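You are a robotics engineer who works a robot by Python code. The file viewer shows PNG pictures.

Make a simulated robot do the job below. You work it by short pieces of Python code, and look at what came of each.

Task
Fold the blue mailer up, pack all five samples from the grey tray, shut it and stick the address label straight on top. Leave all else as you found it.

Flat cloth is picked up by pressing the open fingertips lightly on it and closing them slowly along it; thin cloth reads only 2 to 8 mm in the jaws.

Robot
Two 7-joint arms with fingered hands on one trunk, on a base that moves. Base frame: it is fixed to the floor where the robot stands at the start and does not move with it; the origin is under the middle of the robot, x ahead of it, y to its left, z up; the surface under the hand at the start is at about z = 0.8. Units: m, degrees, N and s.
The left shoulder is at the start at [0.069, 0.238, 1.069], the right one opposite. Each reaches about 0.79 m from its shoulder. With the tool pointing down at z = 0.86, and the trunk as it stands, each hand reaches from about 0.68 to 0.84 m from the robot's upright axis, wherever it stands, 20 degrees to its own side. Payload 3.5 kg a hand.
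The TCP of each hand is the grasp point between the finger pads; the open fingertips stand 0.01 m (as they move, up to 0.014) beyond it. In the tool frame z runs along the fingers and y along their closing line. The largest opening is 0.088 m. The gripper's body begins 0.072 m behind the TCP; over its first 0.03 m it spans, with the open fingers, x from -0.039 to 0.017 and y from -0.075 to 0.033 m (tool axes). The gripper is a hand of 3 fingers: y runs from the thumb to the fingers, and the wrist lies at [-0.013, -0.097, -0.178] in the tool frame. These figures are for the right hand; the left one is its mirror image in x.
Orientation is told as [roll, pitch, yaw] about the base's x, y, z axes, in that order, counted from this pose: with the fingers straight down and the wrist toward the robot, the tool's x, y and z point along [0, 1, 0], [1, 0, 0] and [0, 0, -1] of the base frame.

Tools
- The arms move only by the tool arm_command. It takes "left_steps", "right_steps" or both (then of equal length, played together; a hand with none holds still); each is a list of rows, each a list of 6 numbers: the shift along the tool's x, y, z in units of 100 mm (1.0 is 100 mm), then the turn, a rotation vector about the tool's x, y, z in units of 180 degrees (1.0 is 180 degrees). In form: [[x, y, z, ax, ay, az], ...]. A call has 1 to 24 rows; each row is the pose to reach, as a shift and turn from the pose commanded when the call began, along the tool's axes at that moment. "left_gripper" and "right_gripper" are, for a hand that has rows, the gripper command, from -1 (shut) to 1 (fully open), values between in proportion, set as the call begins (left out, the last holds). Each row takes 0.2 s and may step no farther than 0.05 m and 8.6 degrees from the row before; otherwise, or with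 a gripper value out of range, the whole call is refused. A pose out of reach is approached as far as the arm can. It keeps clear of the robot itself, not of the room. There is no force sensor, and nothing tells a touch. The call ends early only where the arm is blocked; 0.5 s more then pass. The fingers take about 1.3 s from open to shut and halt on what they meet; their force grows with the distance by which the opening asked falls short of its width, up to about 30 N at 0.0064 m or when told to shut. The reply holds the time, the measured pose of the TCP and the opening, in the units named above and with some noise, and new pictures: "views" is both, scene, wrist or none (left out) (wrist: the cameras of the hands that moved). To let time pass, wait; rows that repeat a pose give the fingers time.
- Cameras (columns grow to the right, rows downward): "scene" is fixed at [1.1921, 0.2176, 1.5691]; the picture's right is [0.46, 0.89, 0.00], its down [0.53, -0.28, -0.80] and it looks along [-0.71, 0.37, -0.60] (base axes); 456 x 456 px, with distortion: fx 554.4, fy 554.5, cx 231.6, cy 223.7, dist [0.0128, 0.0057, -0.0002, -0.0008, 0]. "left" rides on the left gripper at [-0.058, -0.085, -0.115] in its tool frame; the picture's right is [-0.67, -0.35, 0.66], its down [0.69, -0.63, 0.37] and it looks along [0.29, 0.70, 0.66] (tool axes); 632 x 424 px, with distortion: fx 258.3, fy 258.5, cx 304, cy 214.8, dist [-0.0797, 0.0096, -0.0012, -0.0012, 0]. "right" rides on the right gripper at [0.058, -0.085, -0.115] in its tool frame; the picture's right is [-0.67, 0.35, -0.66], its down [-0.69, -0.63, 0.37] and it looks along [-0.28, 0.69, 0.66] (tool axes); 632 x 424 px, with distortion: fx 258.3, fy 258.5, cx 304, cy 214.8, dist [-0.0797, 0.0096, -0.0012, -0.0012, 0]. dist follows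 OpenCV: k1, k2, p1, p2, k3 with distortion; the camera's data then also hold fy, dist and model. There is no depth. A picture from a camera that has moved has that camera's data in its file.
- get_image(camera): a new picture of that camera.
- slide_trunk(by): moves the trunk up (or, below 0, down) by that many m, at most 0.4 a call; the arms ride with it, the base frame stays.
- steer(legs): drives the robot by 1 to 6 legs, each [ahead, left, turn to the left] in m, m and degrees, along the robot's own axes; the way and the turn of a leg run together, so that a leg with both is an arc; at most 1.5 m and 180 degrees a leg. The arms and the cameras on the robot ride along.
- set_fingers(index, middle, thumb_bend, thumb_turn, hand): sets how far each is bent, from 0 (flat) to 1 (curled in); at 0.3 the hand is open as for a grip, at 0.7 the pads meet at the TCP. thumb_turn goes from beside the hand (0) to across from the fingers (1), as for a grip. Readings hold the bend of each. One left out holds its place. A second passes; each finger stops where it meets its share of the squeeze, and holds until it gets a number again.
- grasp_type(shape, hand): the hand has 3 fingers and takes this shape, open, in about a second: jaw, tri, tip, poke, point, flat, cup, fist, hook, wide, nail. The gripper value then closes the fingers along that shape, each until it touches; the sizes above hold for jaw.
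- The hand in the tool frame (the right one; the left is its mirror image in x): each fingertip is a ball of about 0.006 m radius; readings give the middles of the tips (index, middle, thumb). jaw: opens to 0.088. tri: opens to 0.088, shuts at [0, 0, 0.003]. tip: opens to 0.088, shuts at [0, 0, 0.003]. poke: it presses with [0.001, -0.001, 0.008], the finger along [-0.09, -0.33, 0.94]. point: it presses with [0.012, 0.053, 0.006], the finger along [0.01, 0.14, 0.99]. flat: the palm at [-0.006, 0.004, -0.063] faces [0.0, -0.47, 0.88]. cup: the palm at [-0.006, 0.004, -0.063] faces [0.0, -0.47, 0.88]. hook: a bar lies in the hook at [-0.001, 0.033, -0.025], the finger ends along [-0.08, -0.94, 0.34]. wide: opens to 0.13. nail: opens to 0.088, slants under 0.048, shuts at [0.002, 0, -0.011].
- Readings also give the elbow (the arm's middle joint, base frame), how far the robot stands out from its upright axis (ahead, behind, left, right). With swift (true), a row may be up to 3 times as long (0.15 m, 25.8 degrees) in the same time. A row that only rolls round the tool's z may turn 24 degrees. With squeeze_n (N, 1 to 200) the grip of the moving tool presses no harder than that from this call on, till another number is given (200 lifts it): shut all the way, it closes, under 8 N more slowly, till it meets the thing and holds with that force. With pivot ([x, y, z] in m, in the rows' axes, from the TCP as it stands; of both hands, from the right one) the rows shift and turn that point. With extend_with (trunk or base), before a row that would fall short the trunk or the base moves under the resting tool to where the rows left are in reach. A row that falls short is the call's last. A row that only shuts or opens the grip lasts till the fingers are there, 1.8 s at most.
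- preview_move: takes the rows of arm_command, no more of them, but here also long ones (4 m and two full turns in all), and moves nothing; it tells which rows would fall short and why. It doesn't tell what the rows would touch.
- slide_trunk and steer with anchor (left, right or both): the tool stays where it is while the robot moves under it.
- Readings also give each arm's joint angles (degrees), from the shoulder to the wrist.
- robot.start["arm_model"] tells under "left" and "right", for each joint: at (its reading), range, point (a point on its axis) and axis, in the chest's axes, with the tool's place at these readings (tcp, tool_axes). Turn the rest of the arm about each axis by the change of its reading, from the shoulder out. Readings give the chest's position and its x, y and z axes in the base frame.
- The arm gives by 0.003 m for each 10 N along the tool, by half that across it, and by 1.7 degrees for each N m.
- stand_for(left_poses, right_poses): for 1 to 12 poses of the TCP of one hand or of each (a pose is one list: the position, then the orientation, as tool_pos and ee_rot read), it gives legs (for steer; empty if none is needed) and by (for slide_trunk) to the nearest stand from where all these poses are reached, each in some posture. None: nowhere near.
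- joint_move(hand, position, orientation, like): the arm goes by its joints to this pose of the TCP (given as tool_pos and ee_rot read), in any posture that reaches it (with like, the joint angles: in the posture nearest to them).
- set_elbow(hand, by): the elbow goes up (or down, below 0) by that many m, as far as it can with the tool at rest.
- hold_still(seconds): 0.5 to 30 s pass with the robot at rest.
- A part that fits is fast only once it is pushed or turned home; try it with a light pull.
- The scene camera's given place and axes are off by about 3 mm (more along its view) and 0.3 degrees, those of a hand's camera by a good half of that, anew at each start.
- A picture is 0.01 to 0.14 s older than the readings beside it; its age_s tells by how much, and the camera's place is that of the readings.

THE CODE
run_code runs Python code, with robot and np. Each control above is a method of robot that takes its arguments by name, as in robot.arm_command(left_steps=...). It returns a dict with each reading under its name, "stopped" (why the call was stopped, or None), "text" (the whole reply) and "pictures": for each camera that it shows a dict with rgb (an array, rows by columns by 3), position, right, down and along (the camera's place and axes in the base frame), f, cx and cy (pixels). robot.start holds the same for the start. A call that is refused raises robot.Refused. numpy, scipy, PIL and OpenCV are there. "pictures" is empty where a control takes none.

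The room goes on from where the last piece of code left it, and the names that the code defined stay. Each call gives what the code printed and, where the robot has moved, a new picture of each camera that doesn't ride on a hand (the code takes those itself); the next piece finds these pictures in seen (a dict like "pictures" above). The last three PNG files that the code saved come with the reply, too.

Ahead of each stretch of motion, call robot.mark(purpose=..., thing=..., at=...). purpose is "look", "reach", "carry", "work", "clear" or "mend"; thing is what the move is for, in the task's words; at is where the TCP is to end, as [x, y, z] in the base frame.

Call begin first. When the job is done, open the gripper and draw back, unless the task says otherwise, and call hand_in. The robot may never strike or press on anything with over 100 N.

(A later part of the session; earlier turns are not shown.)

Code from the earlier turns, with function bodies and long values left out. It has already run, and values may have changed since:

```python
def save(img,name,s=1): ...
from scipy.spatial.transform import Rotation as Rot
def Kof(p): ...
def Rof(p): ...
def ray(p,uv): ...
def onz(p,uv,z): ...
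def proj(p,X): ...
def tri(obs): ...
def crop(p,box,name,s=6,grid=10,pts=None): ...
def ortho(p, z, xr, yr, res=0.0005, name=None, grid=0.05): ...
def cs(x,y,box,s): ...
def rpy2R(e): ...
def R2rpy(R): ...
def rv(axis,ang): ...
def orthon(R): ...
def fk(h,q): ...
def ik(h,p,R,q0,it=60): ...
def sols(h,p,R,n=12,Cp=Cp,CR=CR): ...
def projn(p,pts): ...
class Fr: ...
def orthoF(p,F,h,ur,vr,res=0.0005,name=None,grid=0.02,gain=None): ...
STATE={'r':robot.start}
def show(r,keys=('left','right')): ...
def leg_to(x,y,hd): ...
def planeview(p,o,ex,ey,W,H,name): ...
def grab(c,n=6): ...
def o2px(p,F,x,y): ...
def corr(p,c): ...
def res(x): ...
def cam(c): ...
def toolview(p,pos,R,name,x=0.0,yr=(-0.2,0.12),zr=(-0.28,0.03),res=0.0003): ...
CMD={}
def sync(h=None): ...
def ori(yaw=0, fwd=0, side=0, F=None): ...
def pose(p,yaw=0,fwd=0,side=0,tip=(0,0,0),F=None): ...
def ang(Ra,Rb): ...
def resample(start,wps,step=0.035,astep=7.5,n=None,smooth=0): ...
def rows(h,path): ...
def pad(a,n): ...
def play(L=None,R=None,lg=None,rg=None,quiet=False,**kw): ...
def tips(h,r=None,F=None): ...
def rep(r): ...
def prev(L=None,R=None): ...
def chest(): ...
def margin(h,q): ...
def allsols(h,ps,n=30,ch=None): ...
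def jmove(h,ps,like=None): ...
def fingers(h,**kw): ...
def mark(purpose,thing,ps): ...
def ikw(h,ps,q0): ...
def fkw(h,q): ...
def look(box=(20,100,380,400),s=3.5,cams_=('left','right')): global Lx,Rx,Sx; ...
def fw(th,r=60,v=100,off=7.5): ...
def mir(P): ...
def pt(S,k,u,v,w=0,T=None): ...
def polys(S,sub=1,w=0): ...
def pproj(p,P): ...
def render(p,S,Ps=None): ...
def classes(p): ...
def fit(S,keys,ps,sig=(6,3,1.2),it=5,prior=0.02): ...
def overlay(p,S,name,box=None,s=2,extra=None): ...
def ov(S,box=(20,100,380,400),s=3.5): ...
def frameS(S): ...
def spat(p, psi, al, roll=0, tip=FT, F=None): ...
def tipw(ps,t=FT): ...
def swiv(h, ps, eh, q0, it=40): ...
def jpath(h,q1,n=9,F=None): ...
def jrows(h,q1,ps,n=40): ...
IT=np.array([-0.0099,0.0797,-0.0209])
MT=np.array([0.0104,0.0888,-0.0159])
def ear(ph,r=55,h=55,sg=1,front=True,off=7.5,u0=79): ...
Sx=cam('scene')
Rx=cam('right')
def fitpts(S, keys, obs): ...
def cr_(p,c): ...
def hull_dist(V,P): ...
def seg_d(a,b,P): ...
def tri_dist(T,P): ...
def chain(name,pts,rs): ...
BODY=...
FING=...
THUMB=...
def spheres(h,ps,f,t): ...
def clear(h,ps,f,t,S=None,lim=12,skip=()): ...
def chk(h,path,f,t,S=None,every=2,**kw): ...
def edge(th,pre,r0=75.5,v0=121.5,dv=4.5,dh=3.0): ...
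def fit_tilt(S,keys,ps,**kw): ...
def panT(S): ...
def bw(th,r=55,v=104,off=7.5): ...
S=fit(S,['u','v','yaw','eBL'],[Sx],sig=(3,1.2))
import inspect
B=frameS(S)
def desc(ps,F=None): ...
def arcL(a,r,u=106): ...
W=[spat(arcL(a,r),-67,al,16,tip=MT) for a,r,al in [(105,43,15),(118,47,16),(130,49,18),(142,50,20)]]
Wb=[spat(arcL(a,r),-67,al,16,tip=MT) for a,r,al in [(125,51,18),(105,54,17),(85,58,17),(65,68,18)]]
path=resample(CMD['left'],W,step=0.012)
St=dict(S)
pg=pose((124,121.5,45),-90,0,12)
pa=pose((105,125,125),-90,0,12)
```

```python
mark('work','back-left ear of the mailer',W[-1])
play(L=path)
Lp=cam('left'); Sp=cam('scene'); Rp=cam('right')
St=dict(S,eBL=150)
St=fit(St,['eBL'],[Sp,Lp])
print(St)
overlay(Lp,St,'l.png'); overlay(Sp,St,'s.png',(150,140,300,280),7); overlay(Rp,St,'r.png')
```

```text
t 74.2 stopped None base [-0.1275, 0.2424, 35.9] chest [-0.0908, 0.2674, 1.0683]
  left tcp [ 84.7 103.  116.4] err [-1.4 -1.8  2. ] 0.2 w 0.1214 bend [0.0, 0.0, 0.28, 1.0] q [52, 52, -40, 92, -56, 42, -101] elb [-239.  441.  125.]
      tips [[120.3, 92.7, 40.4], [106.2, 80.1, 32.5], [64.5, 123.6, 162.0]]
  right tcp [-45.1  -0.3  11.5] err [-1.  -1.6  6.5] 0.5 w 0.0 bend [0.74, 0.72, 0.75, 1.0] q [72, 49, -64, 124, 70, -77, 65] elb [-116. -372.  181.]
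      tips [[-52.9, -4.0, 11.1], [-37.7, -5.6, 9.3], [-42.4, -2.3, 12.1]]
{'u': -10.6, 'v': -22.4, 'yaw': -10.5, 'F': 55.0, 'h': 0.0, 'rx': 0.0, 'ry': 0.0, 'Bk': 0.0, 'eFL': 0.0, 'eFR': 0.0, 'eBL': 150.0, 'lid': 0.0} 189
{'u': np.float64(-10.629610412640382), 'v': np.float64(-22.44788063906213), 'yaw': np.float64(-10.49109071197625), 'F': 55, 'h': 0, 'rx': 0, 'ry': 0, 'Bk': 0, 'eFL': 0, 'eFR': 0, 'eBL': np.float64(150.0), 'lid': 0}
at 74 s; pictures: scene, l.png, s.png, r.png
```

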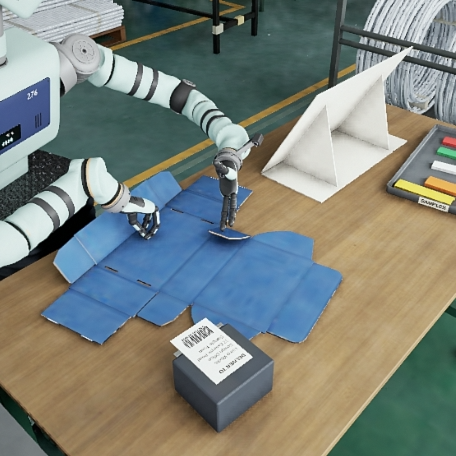

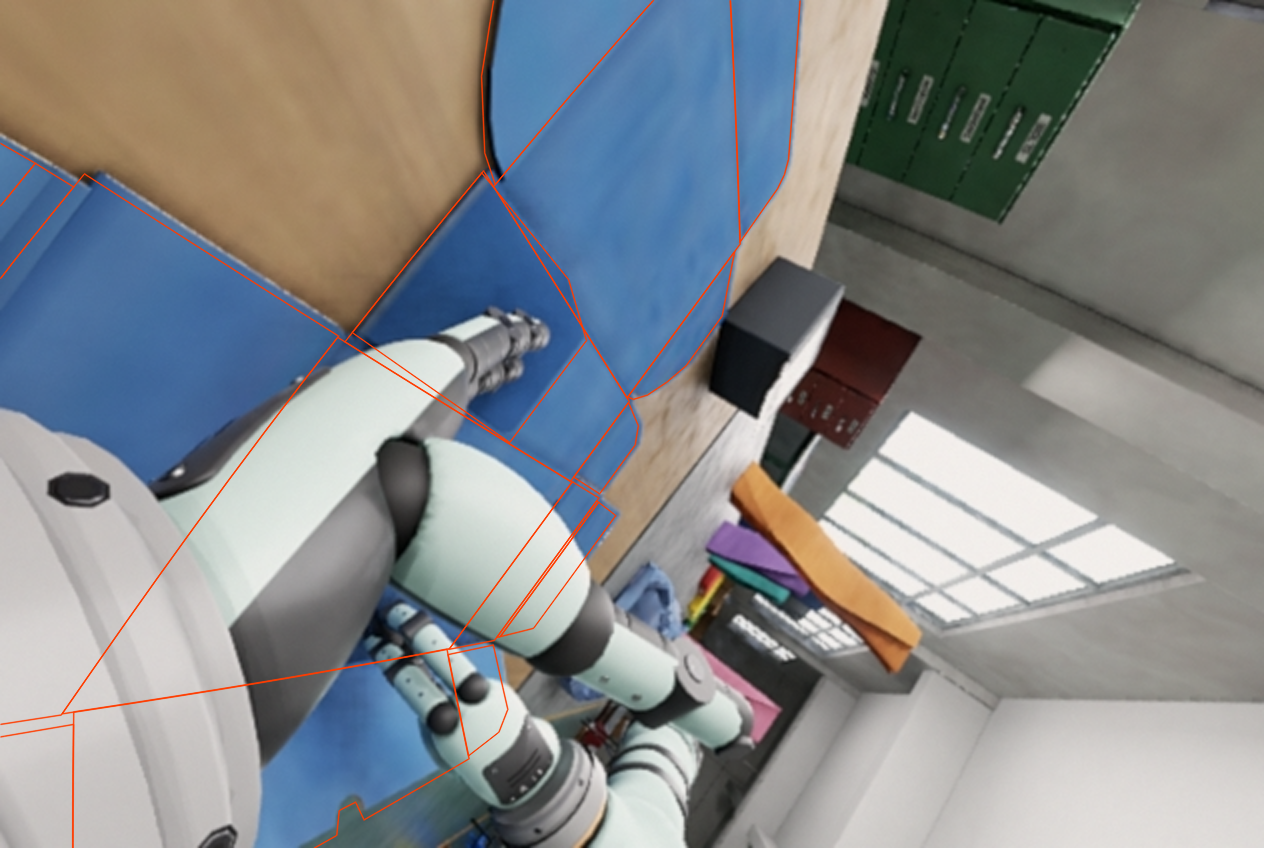

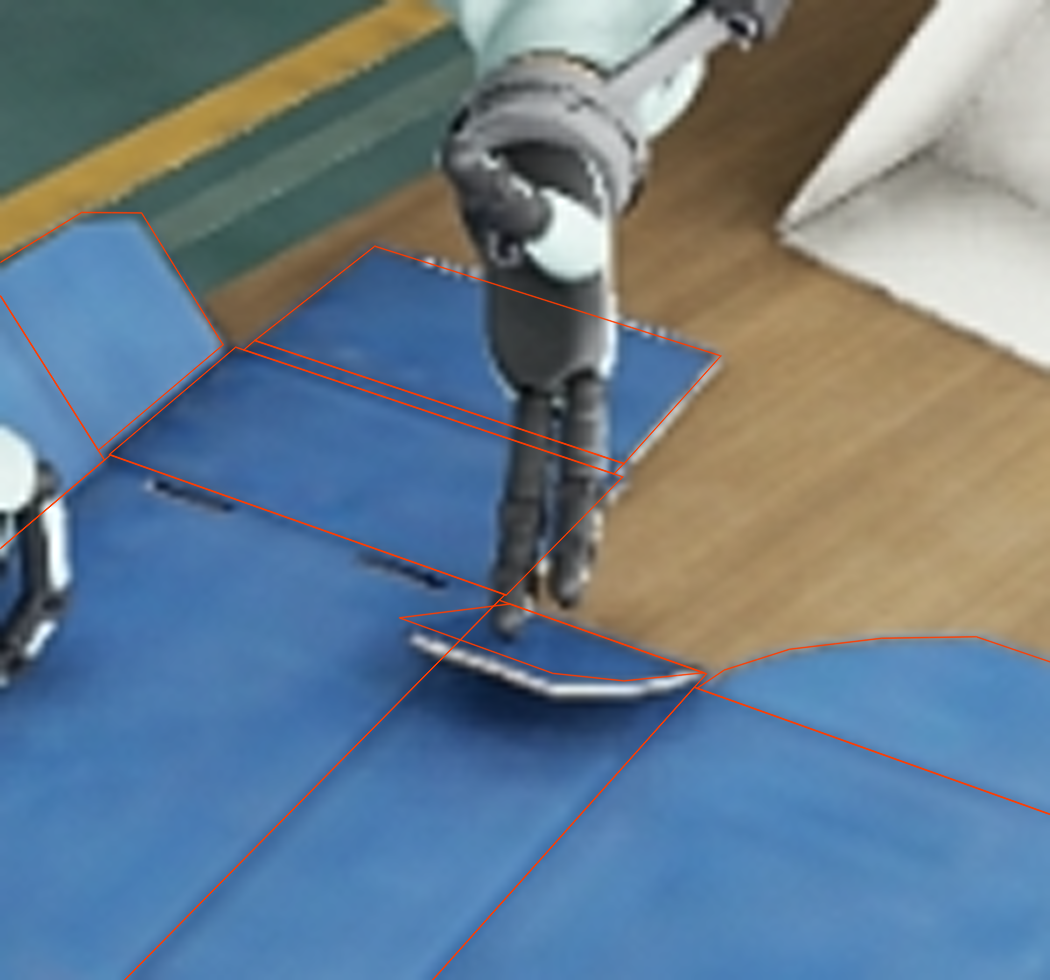

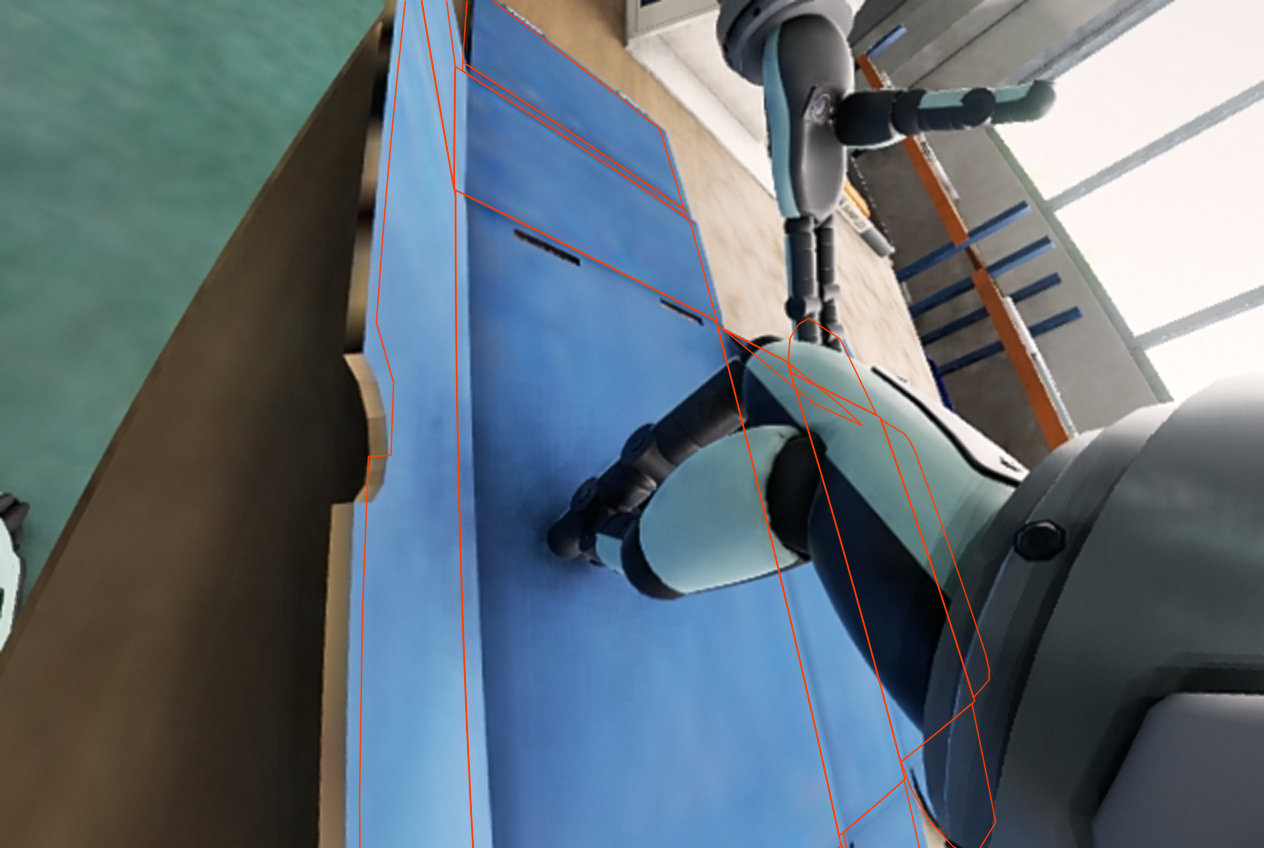

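```python
def qof(h,ps,q0):
    r_=ikw(h,ps,np.array(q0,float)); return r_
r_=qof('left',Wb[-1],STATE['r']['left_joint angles']); print(r_)
def jline(h,q0,q1,ps1=None,n=40,bump=None):
    out=[]
    for t in np.linspace(0,1,n+1)[1:]:
        q=np.array(q0)*(1-t)+np.array(q1)*t
        if bump is not None: q=q+np.array(bump)*np.sin(np.pi*t)
        f=fkw(h,q); out.append((f[0],f[1]))
    return out
print(fkw('left',STATE['r']['left_joint angles']))
```

```text
(array([  47.87323532,   57.48690277,  -32.37979405,   88.51393968,
        -50.90046297,   53.51362234, -109.69287854]), True)
(array([0.29822753, 0.64342156, 0.91988303]), array([[-0.61986791,  0.50967576,  0.59665266],
       [-0.73853485, -0.12195482, -0.66309374],
       [-0.26519813, -0.85167931,  0.45200919]]), array([[-0.1638591 ,  0.42634314,  1.06030394],
       [-0.189197  ,  0.48870469,  1.06373425],
       [-0.18674948,  0.568633  ,  1.02167126],
       [-0.15219344,  0.75445438,  0.92389096],
       [-0.05903361,  0.77473515,  0.91306984],
       [ 0.1348929 ,  0.76369412,  0.91856113],
       [ 0.17797238,  0.73053927,  0.91027294]]))
at 74 s; pictures: none, as the robot has not moved
```

```python
q0=r_[0]
pa=pose((100,124,135),-90,0,12)
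q1,ok=ikw('left',pa,np.array([88,56,-62,81,-90,72,104.])); print(np.round(q1),ok)
St=dict(S,eBL=90)
for bump in [None,[0,0,0,12,0,0,0],[6,0,0,14,0,0,0]]:
    JL=jline('left',q0,q1,n=12,bump=bump)
    print(bump)
    for ps in JL:
        print('  ',np.round(B.l(ps[0])*1000).astype(int), 'mid',np.round(tipw(ps,MT)).astype(int),'cam',np.round(tipw(ps,np.array([-0.066,-0.104,-0.133]))).astype(int),clear('left',ps,'flat','open',St,lim=40))
```

```text
[ 92.  54. -63.  82. -90.  75. 105.] True
None
   [ 93 162 145] mid [ 92 134  58] cam [108 340 176] stand:cam 18 | eBL:mid 12,midtip 5,idx 26,idxtip 19
   [101 150 142] mid [ 77 119  60] cam [121 329 165] stand:cam 7 | eBL:mid 1,midtip -1,idx 12,idxtip 5
   [108 139 139] mid [ 64 107  66] cam [127 318 155] stand:cam 9 | eBL:mid 13,midtip 16,idx 1,idxtip -5
   [113 130 133] mid [53 96 74] cam [127 310 147] stand:cam 17 | eBL:mid 24,midtip 32,idx 8,idxtip 11
   [115 123 128] mid [46 86 84] cam [120 304 142] stand:cam 24 | eBL:mid 35,idx 19,idxtip 25
   [116 119 123] mid [42 76 95] cam [108 299 143] eBL:idx 30,idxtip 38
   [116 118 119] mid [ 42  66 108] cam [ 93 295 149] 
   [114 118 117] mid [ 47  56 119] cam [ 74 289 161] 
   [111 119 117] mid [ 57  47 130] cam [ 55 280 178] 
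   [107 121 120] mid [ 70  40 139] cam [ 36 268 200] 
   [103 123 126] mid [ 87  36 146] cam [ 20 250 225] 
   [100 124 135] mid [107  35 153] cam [  8 228 251] 
[0, 0, 0, 12, 0, 0, 0]
   [ 78 146 154] mid [ 77 117  68] cam [101 323 184] eBL:mid 1,midtip 0,idx 8,idxtip 1
   [ 71 119 159] mid [47 89 76] cam [107 295 180] eBL:mid 33,idx 13,idxtip 18
   [ 63  96 160] mid [19 69 85] cam [106 272 175] 
   [ 56  79 157] mid [-5 54 94] cam [100 254 168] 
   [ 52  68 150] mid [-21  43 103] cam [ 91 244 163] 
   [ 51  63 143] mid [-30  35 112] cam [ 78 241 160] 
   [ 54  64 135] mid [-28  28 121] cam [ 64 243 163] 
   [ 59  71 128] mid [-17  22 128] cam [ 49 247 170] 
   [ 68  82 124] mid [  3  18 135] cam [ 35 250 184] 
   [ 78  95 124] mid [ 32  18 141] cam [ 22 248 203] 
   [ 89 110 127] mid [ 68  24 147] cam [ 12 241 226] 
   [100 124 135] mid [107  35 153] cam [  8 228 251] 
[6, 0, 0, 14, 0, 0, 0]
   [ 78 139 168] mid [ 79 110  82] cam [102 316 199] eBL:mid 3,midtip 6,idx 9,idxtip 4
   [ 69 107 186] mid [ 49  78 102] cam [109 282 209] eBL:idx 33,idxtip 37
   [ 58  79 197] mid [ 19  54 119] cam [108 253 215] 
   [ 50  59 201] mid [ -6  37 133] cam [102 232 217] 
   [ 45  46 199] mid [-24  26 144] cam [ 93 220 216] 
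   [ 45  41 192] mid [-34  17 153] cam [ 81 217 213] 
   [ 49  43 183] mid [-34  11 160] cam [ 67 221 212] 
   [ 56  52 171] mid [-23   7 164] cam [ 52 228 213] 
   [ 66  66 160] mid [ -1   5 166] cam [ 37 235 217] 
   [ 78  84 149] mid [ 29   8 164] cam [ 22 238 225] 
   [ 89 104 141] mid [ 66  18 159] cam [ 12 236 237] 
   [100 124 135] mid [107  35 153] cam [  8 228 251]
at 74 s; pictures: none, as the robot has not moved
```

```python
from scipy.interpolate import PchipInterpolator
def Wp(p,F=None): return (F or B).w(np.array(p,float)/1000)
def shaped(JL,knots,F=None):
    ts=np.linspace(0,1,len(JL)+1)[1:]
    f=PchipInterpolator([k[0] for k in knots],np.array([k[1] for k in knots],float))
    return [(Wp(f(t),F),ps[1]) for t,ps in zip(ts,JL)]
Wb=[spat(arcL(a,r,u),-67,al,16,tip=MT) for a,r,al,u in [(125,53,18,104),(105,59,17,100),(88,68,17,94),(76,88,18,86)]]
print(np.round(B.l(Wb[-1][0])*1000))
q0,_=ikw('left',Wb[-1],np.array(STATE['r']['left_joint angles']))
pa=pose((112,123,118),-90,0,12)
q1,ok=ikw('left',pa,np.array([88,56,-62,81,-90,72,104.])); print(np.round(q0),np.round(q1),ok)
JL=jline('left',q0,q1,n=24)
p0=B.l(Wb[-1][0])*1000
PL=shaped(JL,[(0,p0),(.25,(72,146,182)),(.5,(82,134,165)),(.75,(97,126,138)),(1,(112,123,118))])
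chk('left',Wb+PL,'flat','open',St,every=2,lim=30)
print([round(ang(a[1],b[1]),1) for a,b in zip(PL[:-1],PL[1:])])
print([np.round(tipw(ps,MT)).astype(int).tolist() for ps in PL[::3]])
```

```text
[ 65. 168. 168.]
[  46.   61.  -31.   96.  -50.   49. -104.] [ 91.  52. -63.  79. -90.  74. 102.] True
0 [50, 52, -37, 91, -54, 44, -104]  eBL:mid -8,midtip 23,idx -7,idxtip 9
2 [47, 57, -33, 94, -51, 48, -105]  eBL:mid 2,midtip -5,idx 16,idxtip 9
4 [49, 63, -33, 97, -49, 49, -95]  eBL:mid 20,midtip 12,idxtip 27
6 [54, 66, -39, 99, -48, 48, -78]  eBL:mid 30,midtip 25,idx 29,idxtip 22
8 [60, 69, -44, 100, -47, 48, -62]  
10 [66, 71, -50, 100, -46, 49, -45]  
12 [72, 71, -56, 100, -47, 50, -28]  
14 [78, 71, -62, 98, -48, 51, -12]  
16 [85, 70, -68, 97, -49, 52, 5]  
18 [91, 69, -74, 94, -51, 53, 22]  
20 [96, 66, -80, 91, -52, 54, 38]  
22 [102, 63, -86, 88, -53, 54, 54]  
24 [106, 60, -91, 84, -54, 55, 71]  
26 [110, 56, -96, 81, -55, 55, 87]  
27 [112, 55, -99, 79, -55, 55, 95]  
[np.float64(7.6), np.float64(7.6), np.float64(7.6), np.float64(7.6), np.float64(7.6), np.float64(7.6), np.float64(7.6), np.float64(7.6), np.float64(7.6), np.float64(7.6), np.float64(7.6), np.float64(7.6), np.float64(7.6), np.float64(7.6), np.float64(7.7), np.float64(7.7), np.float64(7.7), np.float64(7.7), np.float64(7.8), np.float64(7.8), np.float64(7.8), np.float64(7.9), np.float64(7.9)]
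[[76, 136, 86], [46, 121, 99], [22, 109, 114], [9, 98, 129], [10, 83, 142], [26, 65, 150], [54, 48, 151], [91, 36, 144]]
at 74 s; pictures: none, as the robot has not moved
```

```python
mark('reach','back-left ear of the mailer',PL[-1])
P1=resample(CMD['left'],Wb,step=0.02)+PL[:5]
play(L=P1,quiet=True)
play(L=PL[5:],lg=0.4)
look()
St=dict(S,eBL=90)
ov(St)
```

```text
t 80.7 stopped None base [-0.1275, 0.2424, 35.9] chest [-0.0894, 0.2672, 1.0674]
  left tcp [110.9 123.6 119.5] err [-1.1  0.6  1.5] 0.3 w 0.0806 bend [0.0, 0.0, 0.7, 0.0] q [113, 55, -100, 80, -55, 54, 96] elb [-148.  376.  356.]
      tips [[96.9, 42.0, 136.8], [116.5, 34.5, 136.6], [69.1, 76.5, 151.0]]
  right tcp [-45.   -0.1  11.4] err [-0.9 -1.4  6.4] 0.6 w 0.0 bend [0.74, 0.72, 0.75, 1.0] q [72, 49, -64, 125, 70, -77, 65] elb [-115. -373.  180.]
      tips [[-52.8, -3.8, 11.0], [-37.6, -5.4, 9.2], [-42.3, -2.2, 12.0]]
at 81 s; pictures: scene, l.png, r.png, s.png
```

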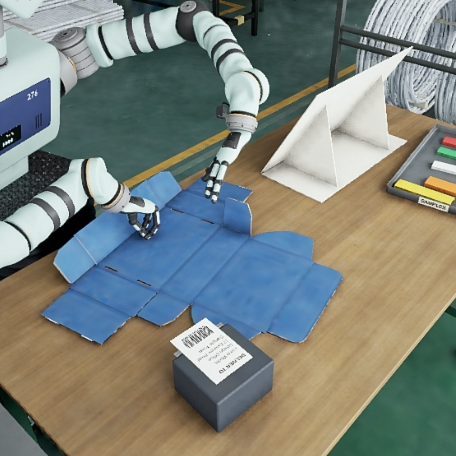

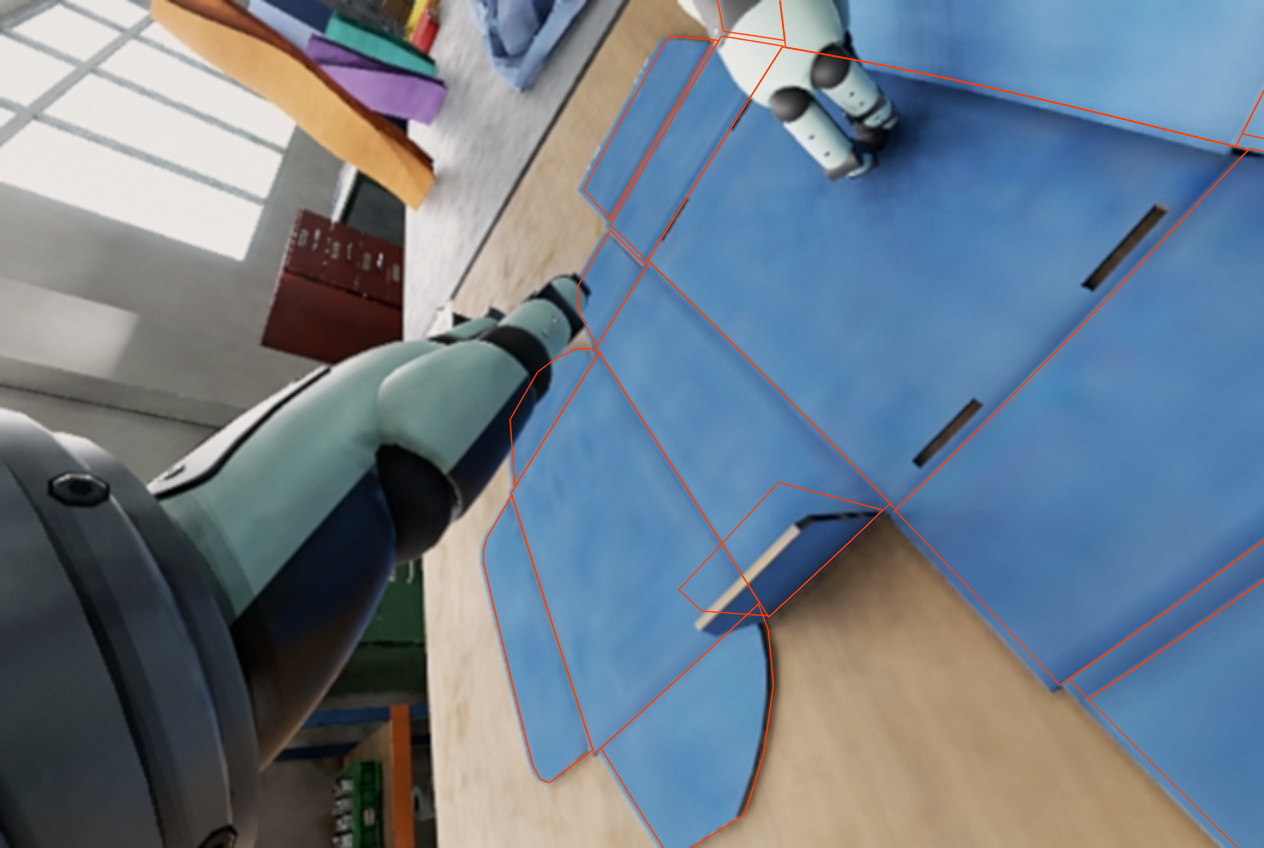

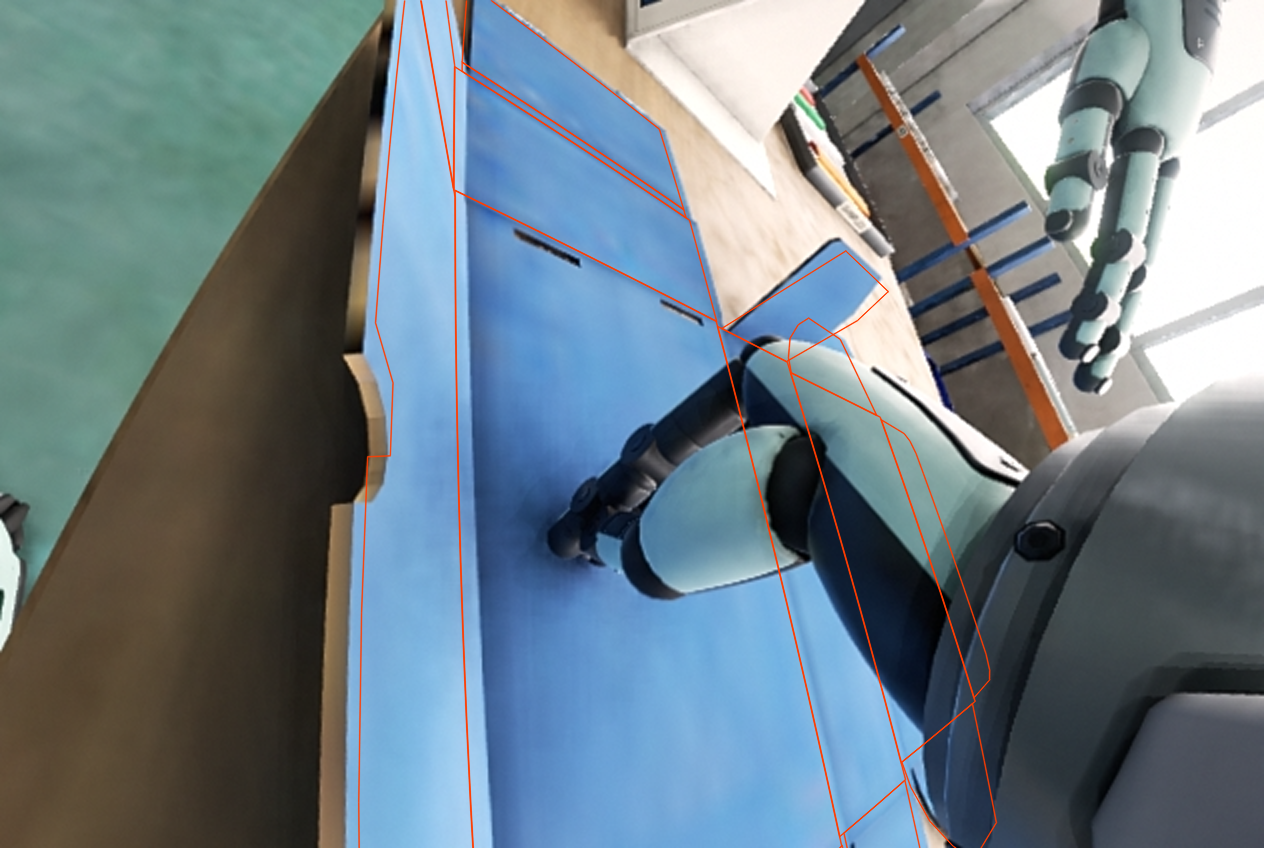

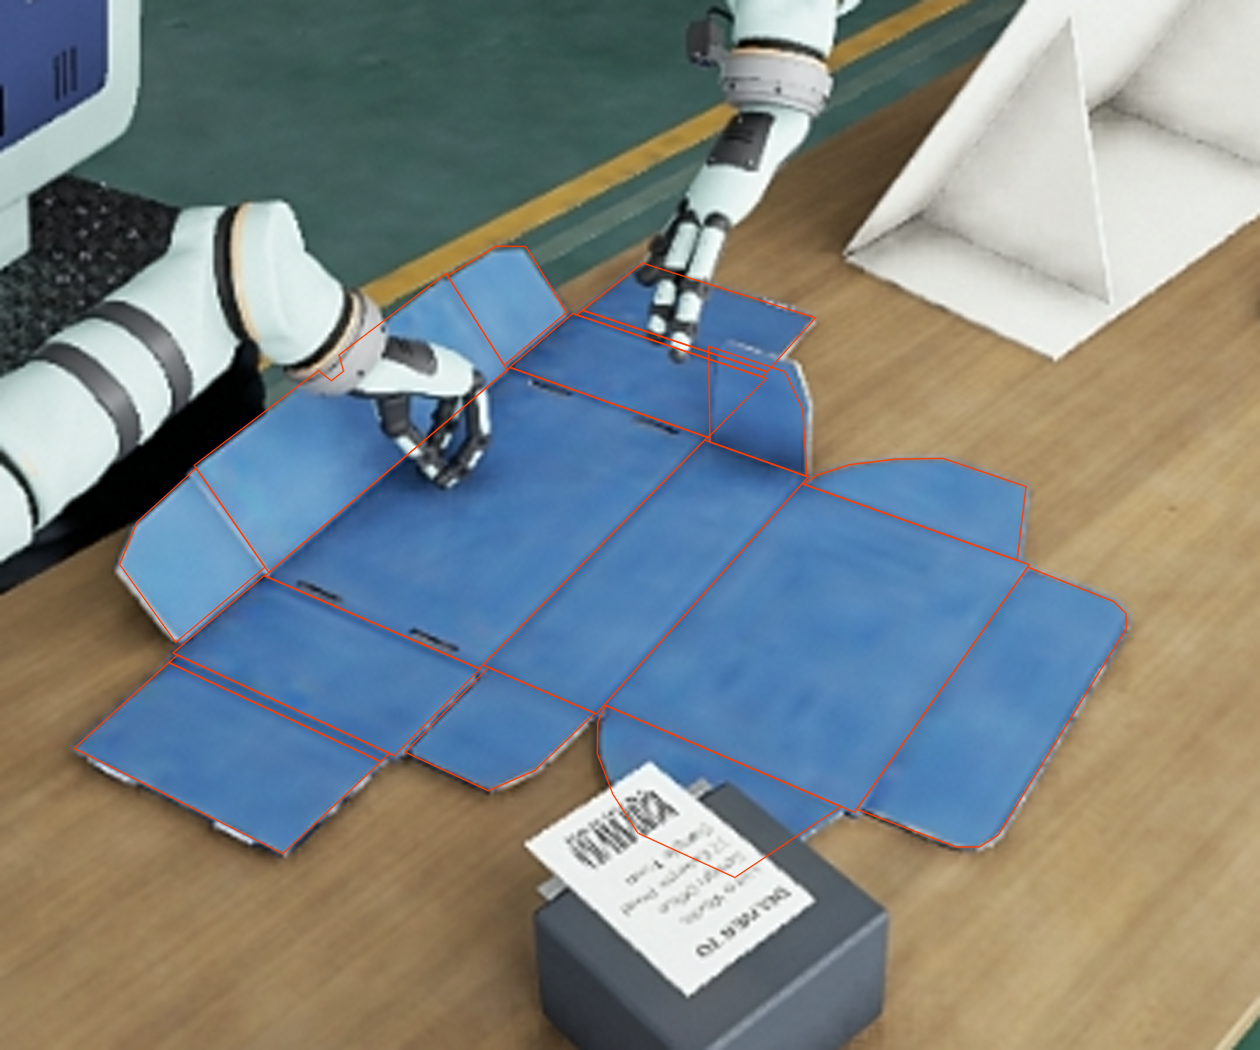

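```python
St=fitpts(dict(S,eBL=80),['eBL'],[]) if False else None
# ear angle from the left camera: top corners
for nm,uv,(uu,vv) in [('front top',(803/2,522/2),(83,197)),('back top',(700/2,627/2),(138,197))]:
    best=min(np.arange(60,100,0.5),key=lambda a:np.linalg.norm(pproj(Lx,np.array([pt(dict(S,eBL=a),'eBL',uu,vv)]))[0]-np.array(uv)))
    print(nm,best,pproj(Lx,np.array([pt(dict(S,eBL=best),'eBL',uu,vv)])),uv)
TF=Fr(np.array([0.29*0.9397,0.29*0.342,0.8]),20.0)
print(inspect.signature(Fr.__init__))
orthoF(Sx,TF,0,(-0.06,0.12),(-0.1,0.95),res=0.001,name='e1.png',grid=0.05)
orthoF(Rx,TF,0,(-0.06,0.08),(0.25,0.7),res=0.0005,name='e2.png',grid=0.02)
```

```text
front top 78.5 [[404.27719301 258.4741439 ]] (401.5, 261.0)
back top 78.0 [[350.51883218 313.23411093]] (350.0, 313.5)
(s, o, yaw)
at 81 s; pictures: e1.png, e2.png
```

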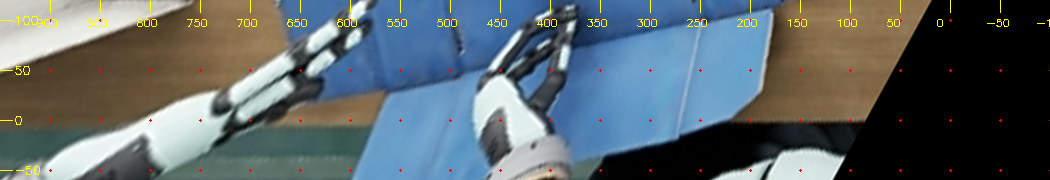

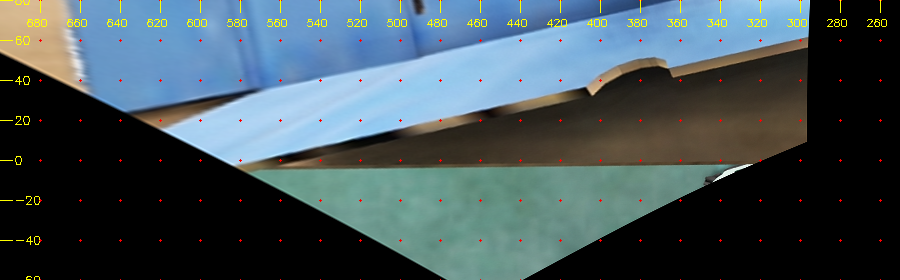

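```python
def virt(D,lat,dyaw,dz=0):
    x,y,hd=STATE['r']['robot x, y, heading']; a=np.radians(hd)
    return Fr(np.array([x+D/1000*np.cos(a)-lat/1000*np.sin(a),y+D/1000*np.sin(a)+lat/1000*np.cos(a),0.8+dz]),hd+dyaw)
FOr=np.array([-0.002,0.0495,0.0025]); MOr=np.array([-0.009,0.05,0.003]); IOr=np.array([0.005,0.049,0.002]); THo=np.array([0,-0.05,0.001])
def mirx(t): return np.array(t)*np.array([-1,1,1])
def seqR(F):
    L=[]
    L.append(('pin',pose((20,0,11),48,F=F)))
    L.append(('f0',pose((-119,20,45),80,0,60,F=F)))
    L.append(('f90',pose((-90,20,60),80,0,45,F=F)))
    L.append(('f1',pose((-20,20,25),80,0,25,F=F)))
    L.append(('eF0',pose((-95,-180,38),90,0,10,tip=FOr,F=F)))
    L.append(('eF90',pose((-20,-129,38),90,0,5,tip=FOr,F=F)))
    L.append(('eF170',pose((-54,-63,38),90,0,0,tip=FOr,F=F)))
    L.append(('eB0',pose((94,-185,38),90,0,0,tip=FOr,F=F)))
    L.append(('eB90',pose((20,-129,38),90,0,10,tip=FOr,F=F)))
    L.append(('eB170',pose((54,-63,38),90,0,22,tip=FOr,F=F)))
    L.append(('mid',pose((-90,-240,40),90,0,55,tip=FOr,F=F)))
    L.append(('s0',pose((-62,-263,-8),90,0,82,tip=MOr,F=F)))
    L.append(('s45',pose((-45,-228,95),90,5,70,tip=MOr,F=F)))
    L.append(('s90',pose((-25,-133,138),90,25,40,tip=FOr,F=F)))
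    L.append(('i90',pose((-5,-62,88),90,42,18,tip=FOr,F=F)))
    L.append(('i180',pose((-5,-121,28),90,0,12,F=F)))
    return L
def seqL(F):
    return [('g0',pose((124,121.5,45),-90,0,12,F=F)),('g45',pose((79,121.5,65),-90,0,20,F=F)),('g90',pose((34,121.5,45),-90,0,30,F=F)),('gin',pose((38,96,45),-60,0,30,F=F))]
def walk(h,L,q0,n=6):
    q=np.array(q0,float); out=[]; last=None
    for nm,ps in L:
        pth=resample(last,[ps],step=0.03) if last is not None else [ps]
        okk=True
        for p_ in pth:
            q,ok=ikw(h,p_,q); okk&=ok
        out.append((nm,np.round(q).astype(int).tolist(),okk,round(margin(h,q)),np.round(B.l(fkw(h,q)[2][3])*1000).astype(int).tolist())); last=ps
    return out
for D,lat,dy in [(490,0,0),(520,40,0)]:
    F=virt(D,lat,dy); print(D,lat,dy)
    for o in walk('right',seqR(F),STATE['r']['right_joint angles']): print('  ',o)
    for o in walk('left',seqL(F),STATE['r']['left_joint angles']): print('  ',o)
```

```text
490 0 0
   ('pin', [76, 43, -64, 108, 73, -73, 56], True, 36, [-98, -340, 182])
   ('f0', [67, 37, -57, 91, 151, -83, 16], True, 13, [-117, -329, 129])
   ('f90', [73, 39, -56, 94, 141, -81, 16], True, 23, [-103, -329, 159])
   ('f1', [75, 37, -56, 87, 125, -79, 6], True, 39, [-95, -312, 165])
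   ('eF0', [47, 81, -36, 118, 139, -80, -24], True, 25, [-239, -510, 227])
   ('eF90', [59, 66, -42, 107, 130, -84, -19], True, 34, [-176, -460, 196])
   ('eF170', [61, 62, -45, 119, 115, -77, -6], True, 25, [-163, -443, 183])
   ('eB0', [68, 58, -42, 75, 135, -95, -36], True, 29, [-139, -421, 197])
   ('eB90', [66, 60, -46, 91, 138, -92, -20], True, 26, [-146, -430, 196])
   ('eB170', [78, 44, -54, 68, 147, -102, -15], True, 17, [-95, -342, 198])
   ('mid', [48, 68, -41, 95, 162, -113, 1], False, 2, [-209, -479, 173])
   ('s0', [45, 61, -46, 84, 162, -113, 10], False, 2, [-209, -459, 133])
   ('s45', [47, 58, -31, 93, 162, -113, 18], False, 2, [-197, -452, 136])
   ('s90', [51, 49, -21, 81, 162, -113, -3], False, 2, [-170, -412, 118])
   ('i90', [44, 28, -6, 83, 148, -111, -21], False, 16, [-190, -338, 43])
   ('i180', [55, 39, -24, 95, 126, -115, 2], True, 38, [-152, -365, 100])
   ('g0', [104, 55, -100, 79, -54, 47, 94], True, 47, [-147, 386, 318])
   ('g45', [111, 65, -107, 101, -62, 29, 111], True, 40, [-178, 417, 355])
   ('g90', [134, 56, -144, 117, -57, -12, 131], True, 3, [-179, 366, 432])
   ('gin', [140, 40, -144, 122, 19, -38, 109], True, 3, [-159, 278, 456])
520 40 0
   ('pin', [80, 35, -65, 96, 74, -71, 52], True, 48, [-86, -294, 182])
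   ('f0', [70, 28, -55, 78, 151, -88, 16], True, 13, [-106, -277, 126])
   ('f90', [76, 30, -55, 81, 141, -85, 15], True, 23, [-92, -278, 157])
   ('f1', [79, 27, -55, 73, 125, -83, 4], True, 39, [-86, -258, 165])
   ('eF0', [54, 70, -39, 113, 134, -85, -15], True, 30, [-199, -479, 197])
   ('eF90', [64, 57, -43, 99, 127, -88, -15], True, 37, [-144, -420, 179])
   ('eF170', [65, 52, -46, 111, 112, -81, -3], True, 33, [-134, -400, 168])
   ('eB0', [73, 49, -42, 66, 131, -97, -35], True, 33, [-112, -376, 191])
   ('eB90', [71, 51, -46, 83, 135, -95, -18], True, 29, [-119, -386, 185])
   ('eB170', [83, 33, -52, 52, 145, -106, -16], True, 19, [-79, -283, 200])
   ('mid', [52, 59, -39, 88, 161, -118, 8], False, 3, [-181, -444, 148])
   ('s0', [48, 51, -40, 77, 161, -118, 17], False, 3, [-189, -422, 107])
   ('s45', [52, 50, -28, 85, 161, -118, 24], False, 3, [-170, -414, 121])
   ('s90', [60, 40, -23, 71, 161, -118, 0], False, 3, [-135, -361, 122])
   ('i90', [51, 10, 10, 75, 138, -131, -9], False, 26, [-172, -244, 38])
   ('i180', [57, 19, -9, 85, 121, -137, 11], True, 27, [-144, -271, 69])
   ('g0', [101, 54, -98, 68, -52, 56, 82], True, 49, [-144, 386, 304])
   ('g45', [105, 67, -101, 92, -57, 38, 96], True, 46, [-183, 429, 336])
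   ('g90', [113, 72, -117, 111, -71, 12, 119], True, 30, [-207, 444, 361])
   ('gin', [135, 49, -143, 117, 16, -31, 97], True, 4, [-164, 329, 440])
at 81 s; pictures: none, as the robot has not moved
```

```python
MW=np.array([-0.010,0.074,-0.011]); IW=np.array([0.008,0.069,-0.014]); FW=(MW+IW)/2; TW=np.array([0,-0.072,-0.01])
def fing(p,psi,al,roll=0,tip=FW,F=None,fa=40):
    # fingers (fa deg off tool z toward +y) point along heading psi, al below horizontal; roll 0 palm-down, + = right-handed about the finger direction
    F=F or B
    a,b=np.radians(psi),np.radians(al)
    d=np.array([np.cos(a)*np.cos(b),np.sin(a)*np.cos(b),-np.sin(b)]); l=np.array([-np.sin(a),np.cos(a),0]); up=np.cross(d,l)
    Rr=Rot.from_rotvec(d*np.radians(roll)).as_matrix(); l=Rr@l; up=Rr@up
    f=np.radians(fa); z=d*np.cos(f)-up*np.sin(f); y=d*np.sin(f)+up*np.cos(f)
    R=F.R@np.c_[l,y,z]
    return (F.w(np.array(p,float)/1000)-R@np.array(tip),R)
print(desc(fing((0,0,0),0,50,tip=(0,0,0))),np.linalg.det(fing((0,0,0),0,50)[1]))
def seqR(F):
    L=[]
    L.append(('pin',pose((20,0,11),48,F=F)))
    L.append(('f0',fing((-119,10,45),35,25,F=F)))
    L.append(('f90',fing((-87,10,60),35,35,F=F)))
    L.append(('f1',fing((-20,10,25),35,50,F=F)))
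    L.append(('eF0',fing((-92,-180,38),50,50,F=F)))
    L.append(('eF90',fing((-20,-129,38),70,55,F=F)))
    L.append(('eF170',fing((-52,-63,38),80,65,F=F)))
    L.append(('eB0',fing((95,-182,38),75,60,F=F)))
    L.append(('eB90',fing((20,-129,38),70,55,F=F)))
    L.append(('eB170',fing((52,-63,38),60,55,F=F)))
    L.append(('mid',fing((-70,-240,40),50,35,F=F)))
    L.append(('s0',fing((-62,-263,-8),45,15,F=F)))
    L.append(('s45',fing((-45,-228,95),50,20,F=F)))
    L.append(('s90',fing((-25,-133,138),65,25,F=F)))
    L.append(('i90',fing((-5,-62,88),85,30,F=F)))
    L.append(('i180',pose((-5,-121,28),90,0,10,F=F)))
    return L
def walk(h,L,q0,F):
    q=np.array(q0,float); out=[]; last=None
    for nm,ps in L:
        pth=resample(last,[ps],step=0.03) if last is not None else [ps]
        okk=True
        for p_ in pth:
            q,ok=ikw(h,p_,q); okk&=bool(ok)
        out.append((nm,np.round(q).astype(int).tolist(),okk,round(margin(h,q)),np.round(F.l(fkw(h,q)[2][3])*1000).astype(int).tolist())); last=ps
    return out
for D,lat,dy,dz in [(520,20,0,0),(550,20,0,0),(520,20,0,-0.07)]:
    F=virt(D,lat,dy,dz); print(D,lat,dy,dz)
    for o in walk('right',seqR(F),STATE['r']['right_joint angles'],F): print('  ',o)
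    for o in walk('left',seqL(F),STATE['r']['left_joint angles'],F): print('  ',o)
```

```text
([0.0, 0.0, 0.0], [[0.0, 1.0, 0.0], [1.0, 0.0, 0.0], [0.0, 0.0, -1.0]]) 1.0
520 20 0 0
   ('pin', [79, 38, -64, 99, 75, -71, 51], True, 45, [-137, -349, 183])
   ('f0', [-17, -19, -35, 142, 19, -76, -11], False, 2, [-554, -148, 5])
   ('f90', [5, -20, -29, 141, 25, -110, 15], False, 3, [-458, -145, -19])
   ('f1', [28, -20, -14, 123, 39, -132, 31], True, 3, [-354, -139, -8])
   ('eF0', [21, 16, 14, 141, 116, -155, 46], False, 3, [-362, -341, -27])
   ('eF90', [41, 17, 6, 115, 121, -160, 35], True, 4, [-258, -325, 14])
   ('eF170', [50, 23, -14, 114, 125, -158, 45], True, 6, [-215, -332, 50])
   ('eB0', [61, 16, 18, 78, 105, -161, 9], True, 3, [-176, -297, 84])
   ('eB90', [46, 15, 8, 105, 113, -156, 27], True, 8, [-234, -309, 27])
   ('eB170', [50, -1, 9, 103, 87, -152, 25], True, 12, [-230, -221, 29])
   ('mid', [20, 4, 37, 132, 117, -148, 14], True, 12, [-374, -294, -38])
   ('s0', [28, -16, 65, 118, 114, -144, -21], True, 7, [-360, -193, -28])
   ('s45', [28, -2, 45, 129, 119, -143, 9], True, 15, [-340, -257, -31])
   ('s90', [38, 6, 26, 124, 120, -144, 21], True, 20, [-279, -279, -6])
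   ('i90', [47, 2, 19, 102, 120, -150, 8], True, 14, [-242, -246, 17])
   ('i180', [55, 13, 0, 88, 125, -154, 19], True, 10, [-200, -284, 54])
   ('g0', [102, 52, -98, 68, -53, 54, 85], True, 49, [-146, 342, 305])
   ('g45', [107, 64, -103, 92, -58, 36, 100], True, 44, [-179, 386, 339])
   ('g90', [118, 67, -123, 111, -74, 6, 128], True, 24, [-196, 391, 378])
   ('gin', [136, 45, -143, 117, 18, -32, 100], True, 4, [-169, 274, 443])
550 20 0 0
   ('pin', [80, 36, -64, 91, 78, -68, 44], True, 53, [-163, -338, 187])
   ('f0', [41, 38, -62, 142, 19, -89, 82], True, 2, [-297, -402, 41])
   ('f90', [50, 36, -52, 139, 47, -102, 82], True, 5, [-254, -382, 64])
   ('f1', [61, 35, -49, 119, 68, -102, 75], True, 25, [-213, -362, 101])
   ('eF0', [28, 77, -20, 136, 89, -68, 28], True, 8, [-367, -543, 186])
   ('eF90', [56, 61, -35, 109, 109, -85, 5], True, 35, [-260, -478, 167])
   ('eF170', [70, 52, -47, 108, 112, -97, 15], True, 36, [-205, -426, 186])
   ('eB0', [72, 50, -38, 68, 118, -99, -19], True, 46, [-196, -415, 190])
   ('eB90', [60, 57, -37, 98, 110, -87, 0], True, 46, [-239, -458, 167])
   ('eB170', [67, 47, -43, 96, 98, -84, 18], True, 48, [-204, -411, 163])
   ('mid', [5, 77, -4, 125, 99, -42, -11], True, 19, [-436, -556, 182])
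   ('s0', [-3, 49, 0, 111, 116, -38, -55], True, 33, [-498, -492, 63])
   ('s45', [6, 71, -2, 122, 109, -34, -26], True, 22, [-436, -547, 154])
   ('s90', [39, 70, -22, 117, 114, -50, -15], True, 27, [-325, -522, 170])
   ('i90', [57, 52, -35, 94, 127, -71, -31], True, 37, [-241, -445, 141])
   ('i180', [74, 46, -50, 79, 132, -91, -19], True, 32, [-187, -395, 184])
   ('g0', [101, 46, -97, 54, -52, 62, 78], True, 50, [-163, 313, 291])
   ('g45', [105, 60, -100, 83, -56, 41, 93], True, 47, [-196, 371, 327])
   ('g90', [110, 67, -113, 103, -67, 15, 114], True, 34, [-218, 394, 351])
   ('gin', [134, 44, -142, 109, 19, -26, 96], True, 5, [-193, 272, 434])
520 20 0 -0.07
   ('pin', [72, 35, -66, 93, 66, -64, 46], True, 51, [-152, -342, 212])
   ('f0', [33, 38, -70, 135, -1, -78, 83], True, 9, [-312, -412, 91])
   ('f90', [40, 36, -61, 136, 28, -91, 79], True, 8, [-271, -394, 103])
   ('f1', [52, 34, -56, 120, 54, -94, 74], True, 24, [-216, -371, 136])
   ('eF0', [31, 83, -43, 137, 66, -48, 32], True, 7, [-341, -549, 280])
   ('eF90', [56, 67, -53, 112, 99, -63, -1], True, 32, [-244, -496, 254])
   ('eF170', [70, 56, -62, 113, 100, -79, 11], True, 31, [-186, -441, 257])
   ('eB0', [68, 56, -53, 75, 117, -80, -26], True, 47, [-187, -442, 256])
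   ('eB90', [60, 63, -54, 103, 103, -65, -6], True, 41, [-224, -478, 249])
   ('eB170', [66, 53, -58, 100, 90, -66, 16], True, 44, [-186, -431, 237])
   ('mid', [26, 93, -51, 125, 84, -5, -16], True, 19, [-366, -560, 326])
   ('s0', [27, 81, -69, 105, 50, 35, -12], True, 39, [-357, -549, 256])
   ('s45', [39, 95, -66, 123, 58, 17, 1], True, 21, [-349, -556, 338])
   ('s90', [91, 86, -106, 121, 28, 11, 43], True, 23, [-262, -517, 383])
   ('i90', [104, 61, -121, 97, 12, 32, 48], True, 26, [-162, -423, 383])
   ('i180', [117, 40, -140, 84, 3, 45, 67], True, 7, [-123, -316, 418])
   ('g0', [94, 48, -97, 63, -52, 50, 81], True, 50, [-141, 333, 331])
   ('g45', [99, 60, -103, 89, -57, 29, 97], True, 44, [-167, 380, 369])
   ('g90', [112, 60, -129, 106, -62, -5, 120], True, 18, [-169, 369, 416])
   ('gin', [125, 39, -143, 112, 10, -39, 110], True, 4, [-139, 260, 459])
at 81 s; pictures: none, as the robot has not moved
```

```python
S['eBL']=78
pg=pose((125,123,50),-90,0,12)
mark('reach','back-left ear of the mailer',pg)
r=robot.grasp_type(shape='jaw',hand='left'); rep(r)
path=resample(CMD['left'],[pose((120,127,85),-90,0,12),pose((125,127,50),-90,0,12)],step=0.02)
chk('left',path,'open','open',S,every=1,lim=25)
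```

```text
t 81.6 stopped None base [-0.1275, 0.2424, 35.9] chest [-0.0895, 0.2673, 1.0674]
  left tcp [111.2 123.1 119.8] err [-0.8  0.1  1.8] 0.4 w 0.0817 bend [0.31, 0.3, 0.14, 0.89] q [113, 55, -100, 80, -55, 54, 96] elb [-151.  373.  357.]
      tips [[106.8, 73.1, 116.7], [119.8, 71.8, 118.8], [104.8, 167.5, 115.4]]
  right tcp [-45.   -0.1  11.4] err [-0.9 -1.4  6.4] 0.6 w 0.0 bend [0.74, 0.72, 0.75, 1.0] q [72, 49, -64, 125, 70, -77, 65] elb [-115. -373.  180.]
      tips [[-52.8, -3.8, 11.0], [-37.6, -5.4, 9.2], [-42.3, -2.2, 12.0]]
0 [110, 54, -99, 78, -54, 54, 94]  
1 [108, 53, -99, 76, -54, 53, 92]  
2 [106, 52, -99, 75, -54, 52, 92]  eBL:th 24
3 [104, 51, -99, 74, -54, 51, 90]  eBL:th 15
at 82 s; pictures: scene
```

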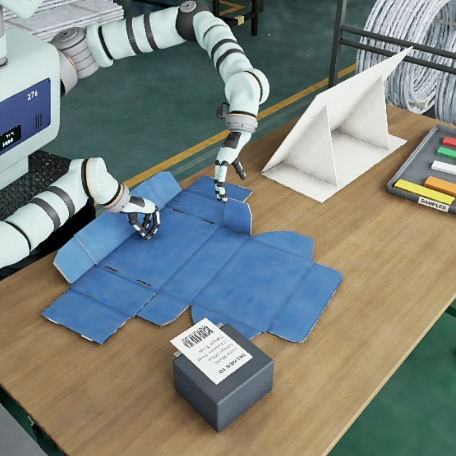

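```python
path=resample(CMD['left'],[pose((120,128,85),-90,0,12),pose((125,127,49),-90,0,12)],step=0.025)
play(L=path,lg=0.25,quiet=True)
play(L=resample(CMD['left'],[pose((125,121.5,48),-90,0,12)],n=5),lg=-1,squeeze_n=20)
S['eBL']=90
look(); ov(S)
```

```text
t 84.3 stopped None base [-0.1275, 0.2424, 35.9] chest [-0.0894, 0.2673, 1.0674]
  left tcp [125.4 119.7  49.1] err [ 0.4 -1.8  1.1] 0.3 w 0.0156 bend [0.65, 0.64, 0.62, 1.0] q [105, 50, -99, 75, -55, 50, 92] elb [-133.  365.  316.]
      tips [[120.9, 109.3, 45.4], [135.2, 106.4, 48.2], [125.4, 135.7, 46.2]]
  right tcp [-45.1   0.   11.3] err [-1.  -1.3  6.3] 0.6 w 0.0 bend [0.74, 0.72, 0.75, 1.0] q [72, 49, -64, 125, 70, -77, 65] elb [-115. -373.  180.]
      tips [[-51.9, -4.2, 12.2], [-37.7, -5.3, 9.1], [-42.3, -2.0, 11.9]]
at 85 s; pictures: scene, l.png, r.png, s.png
```

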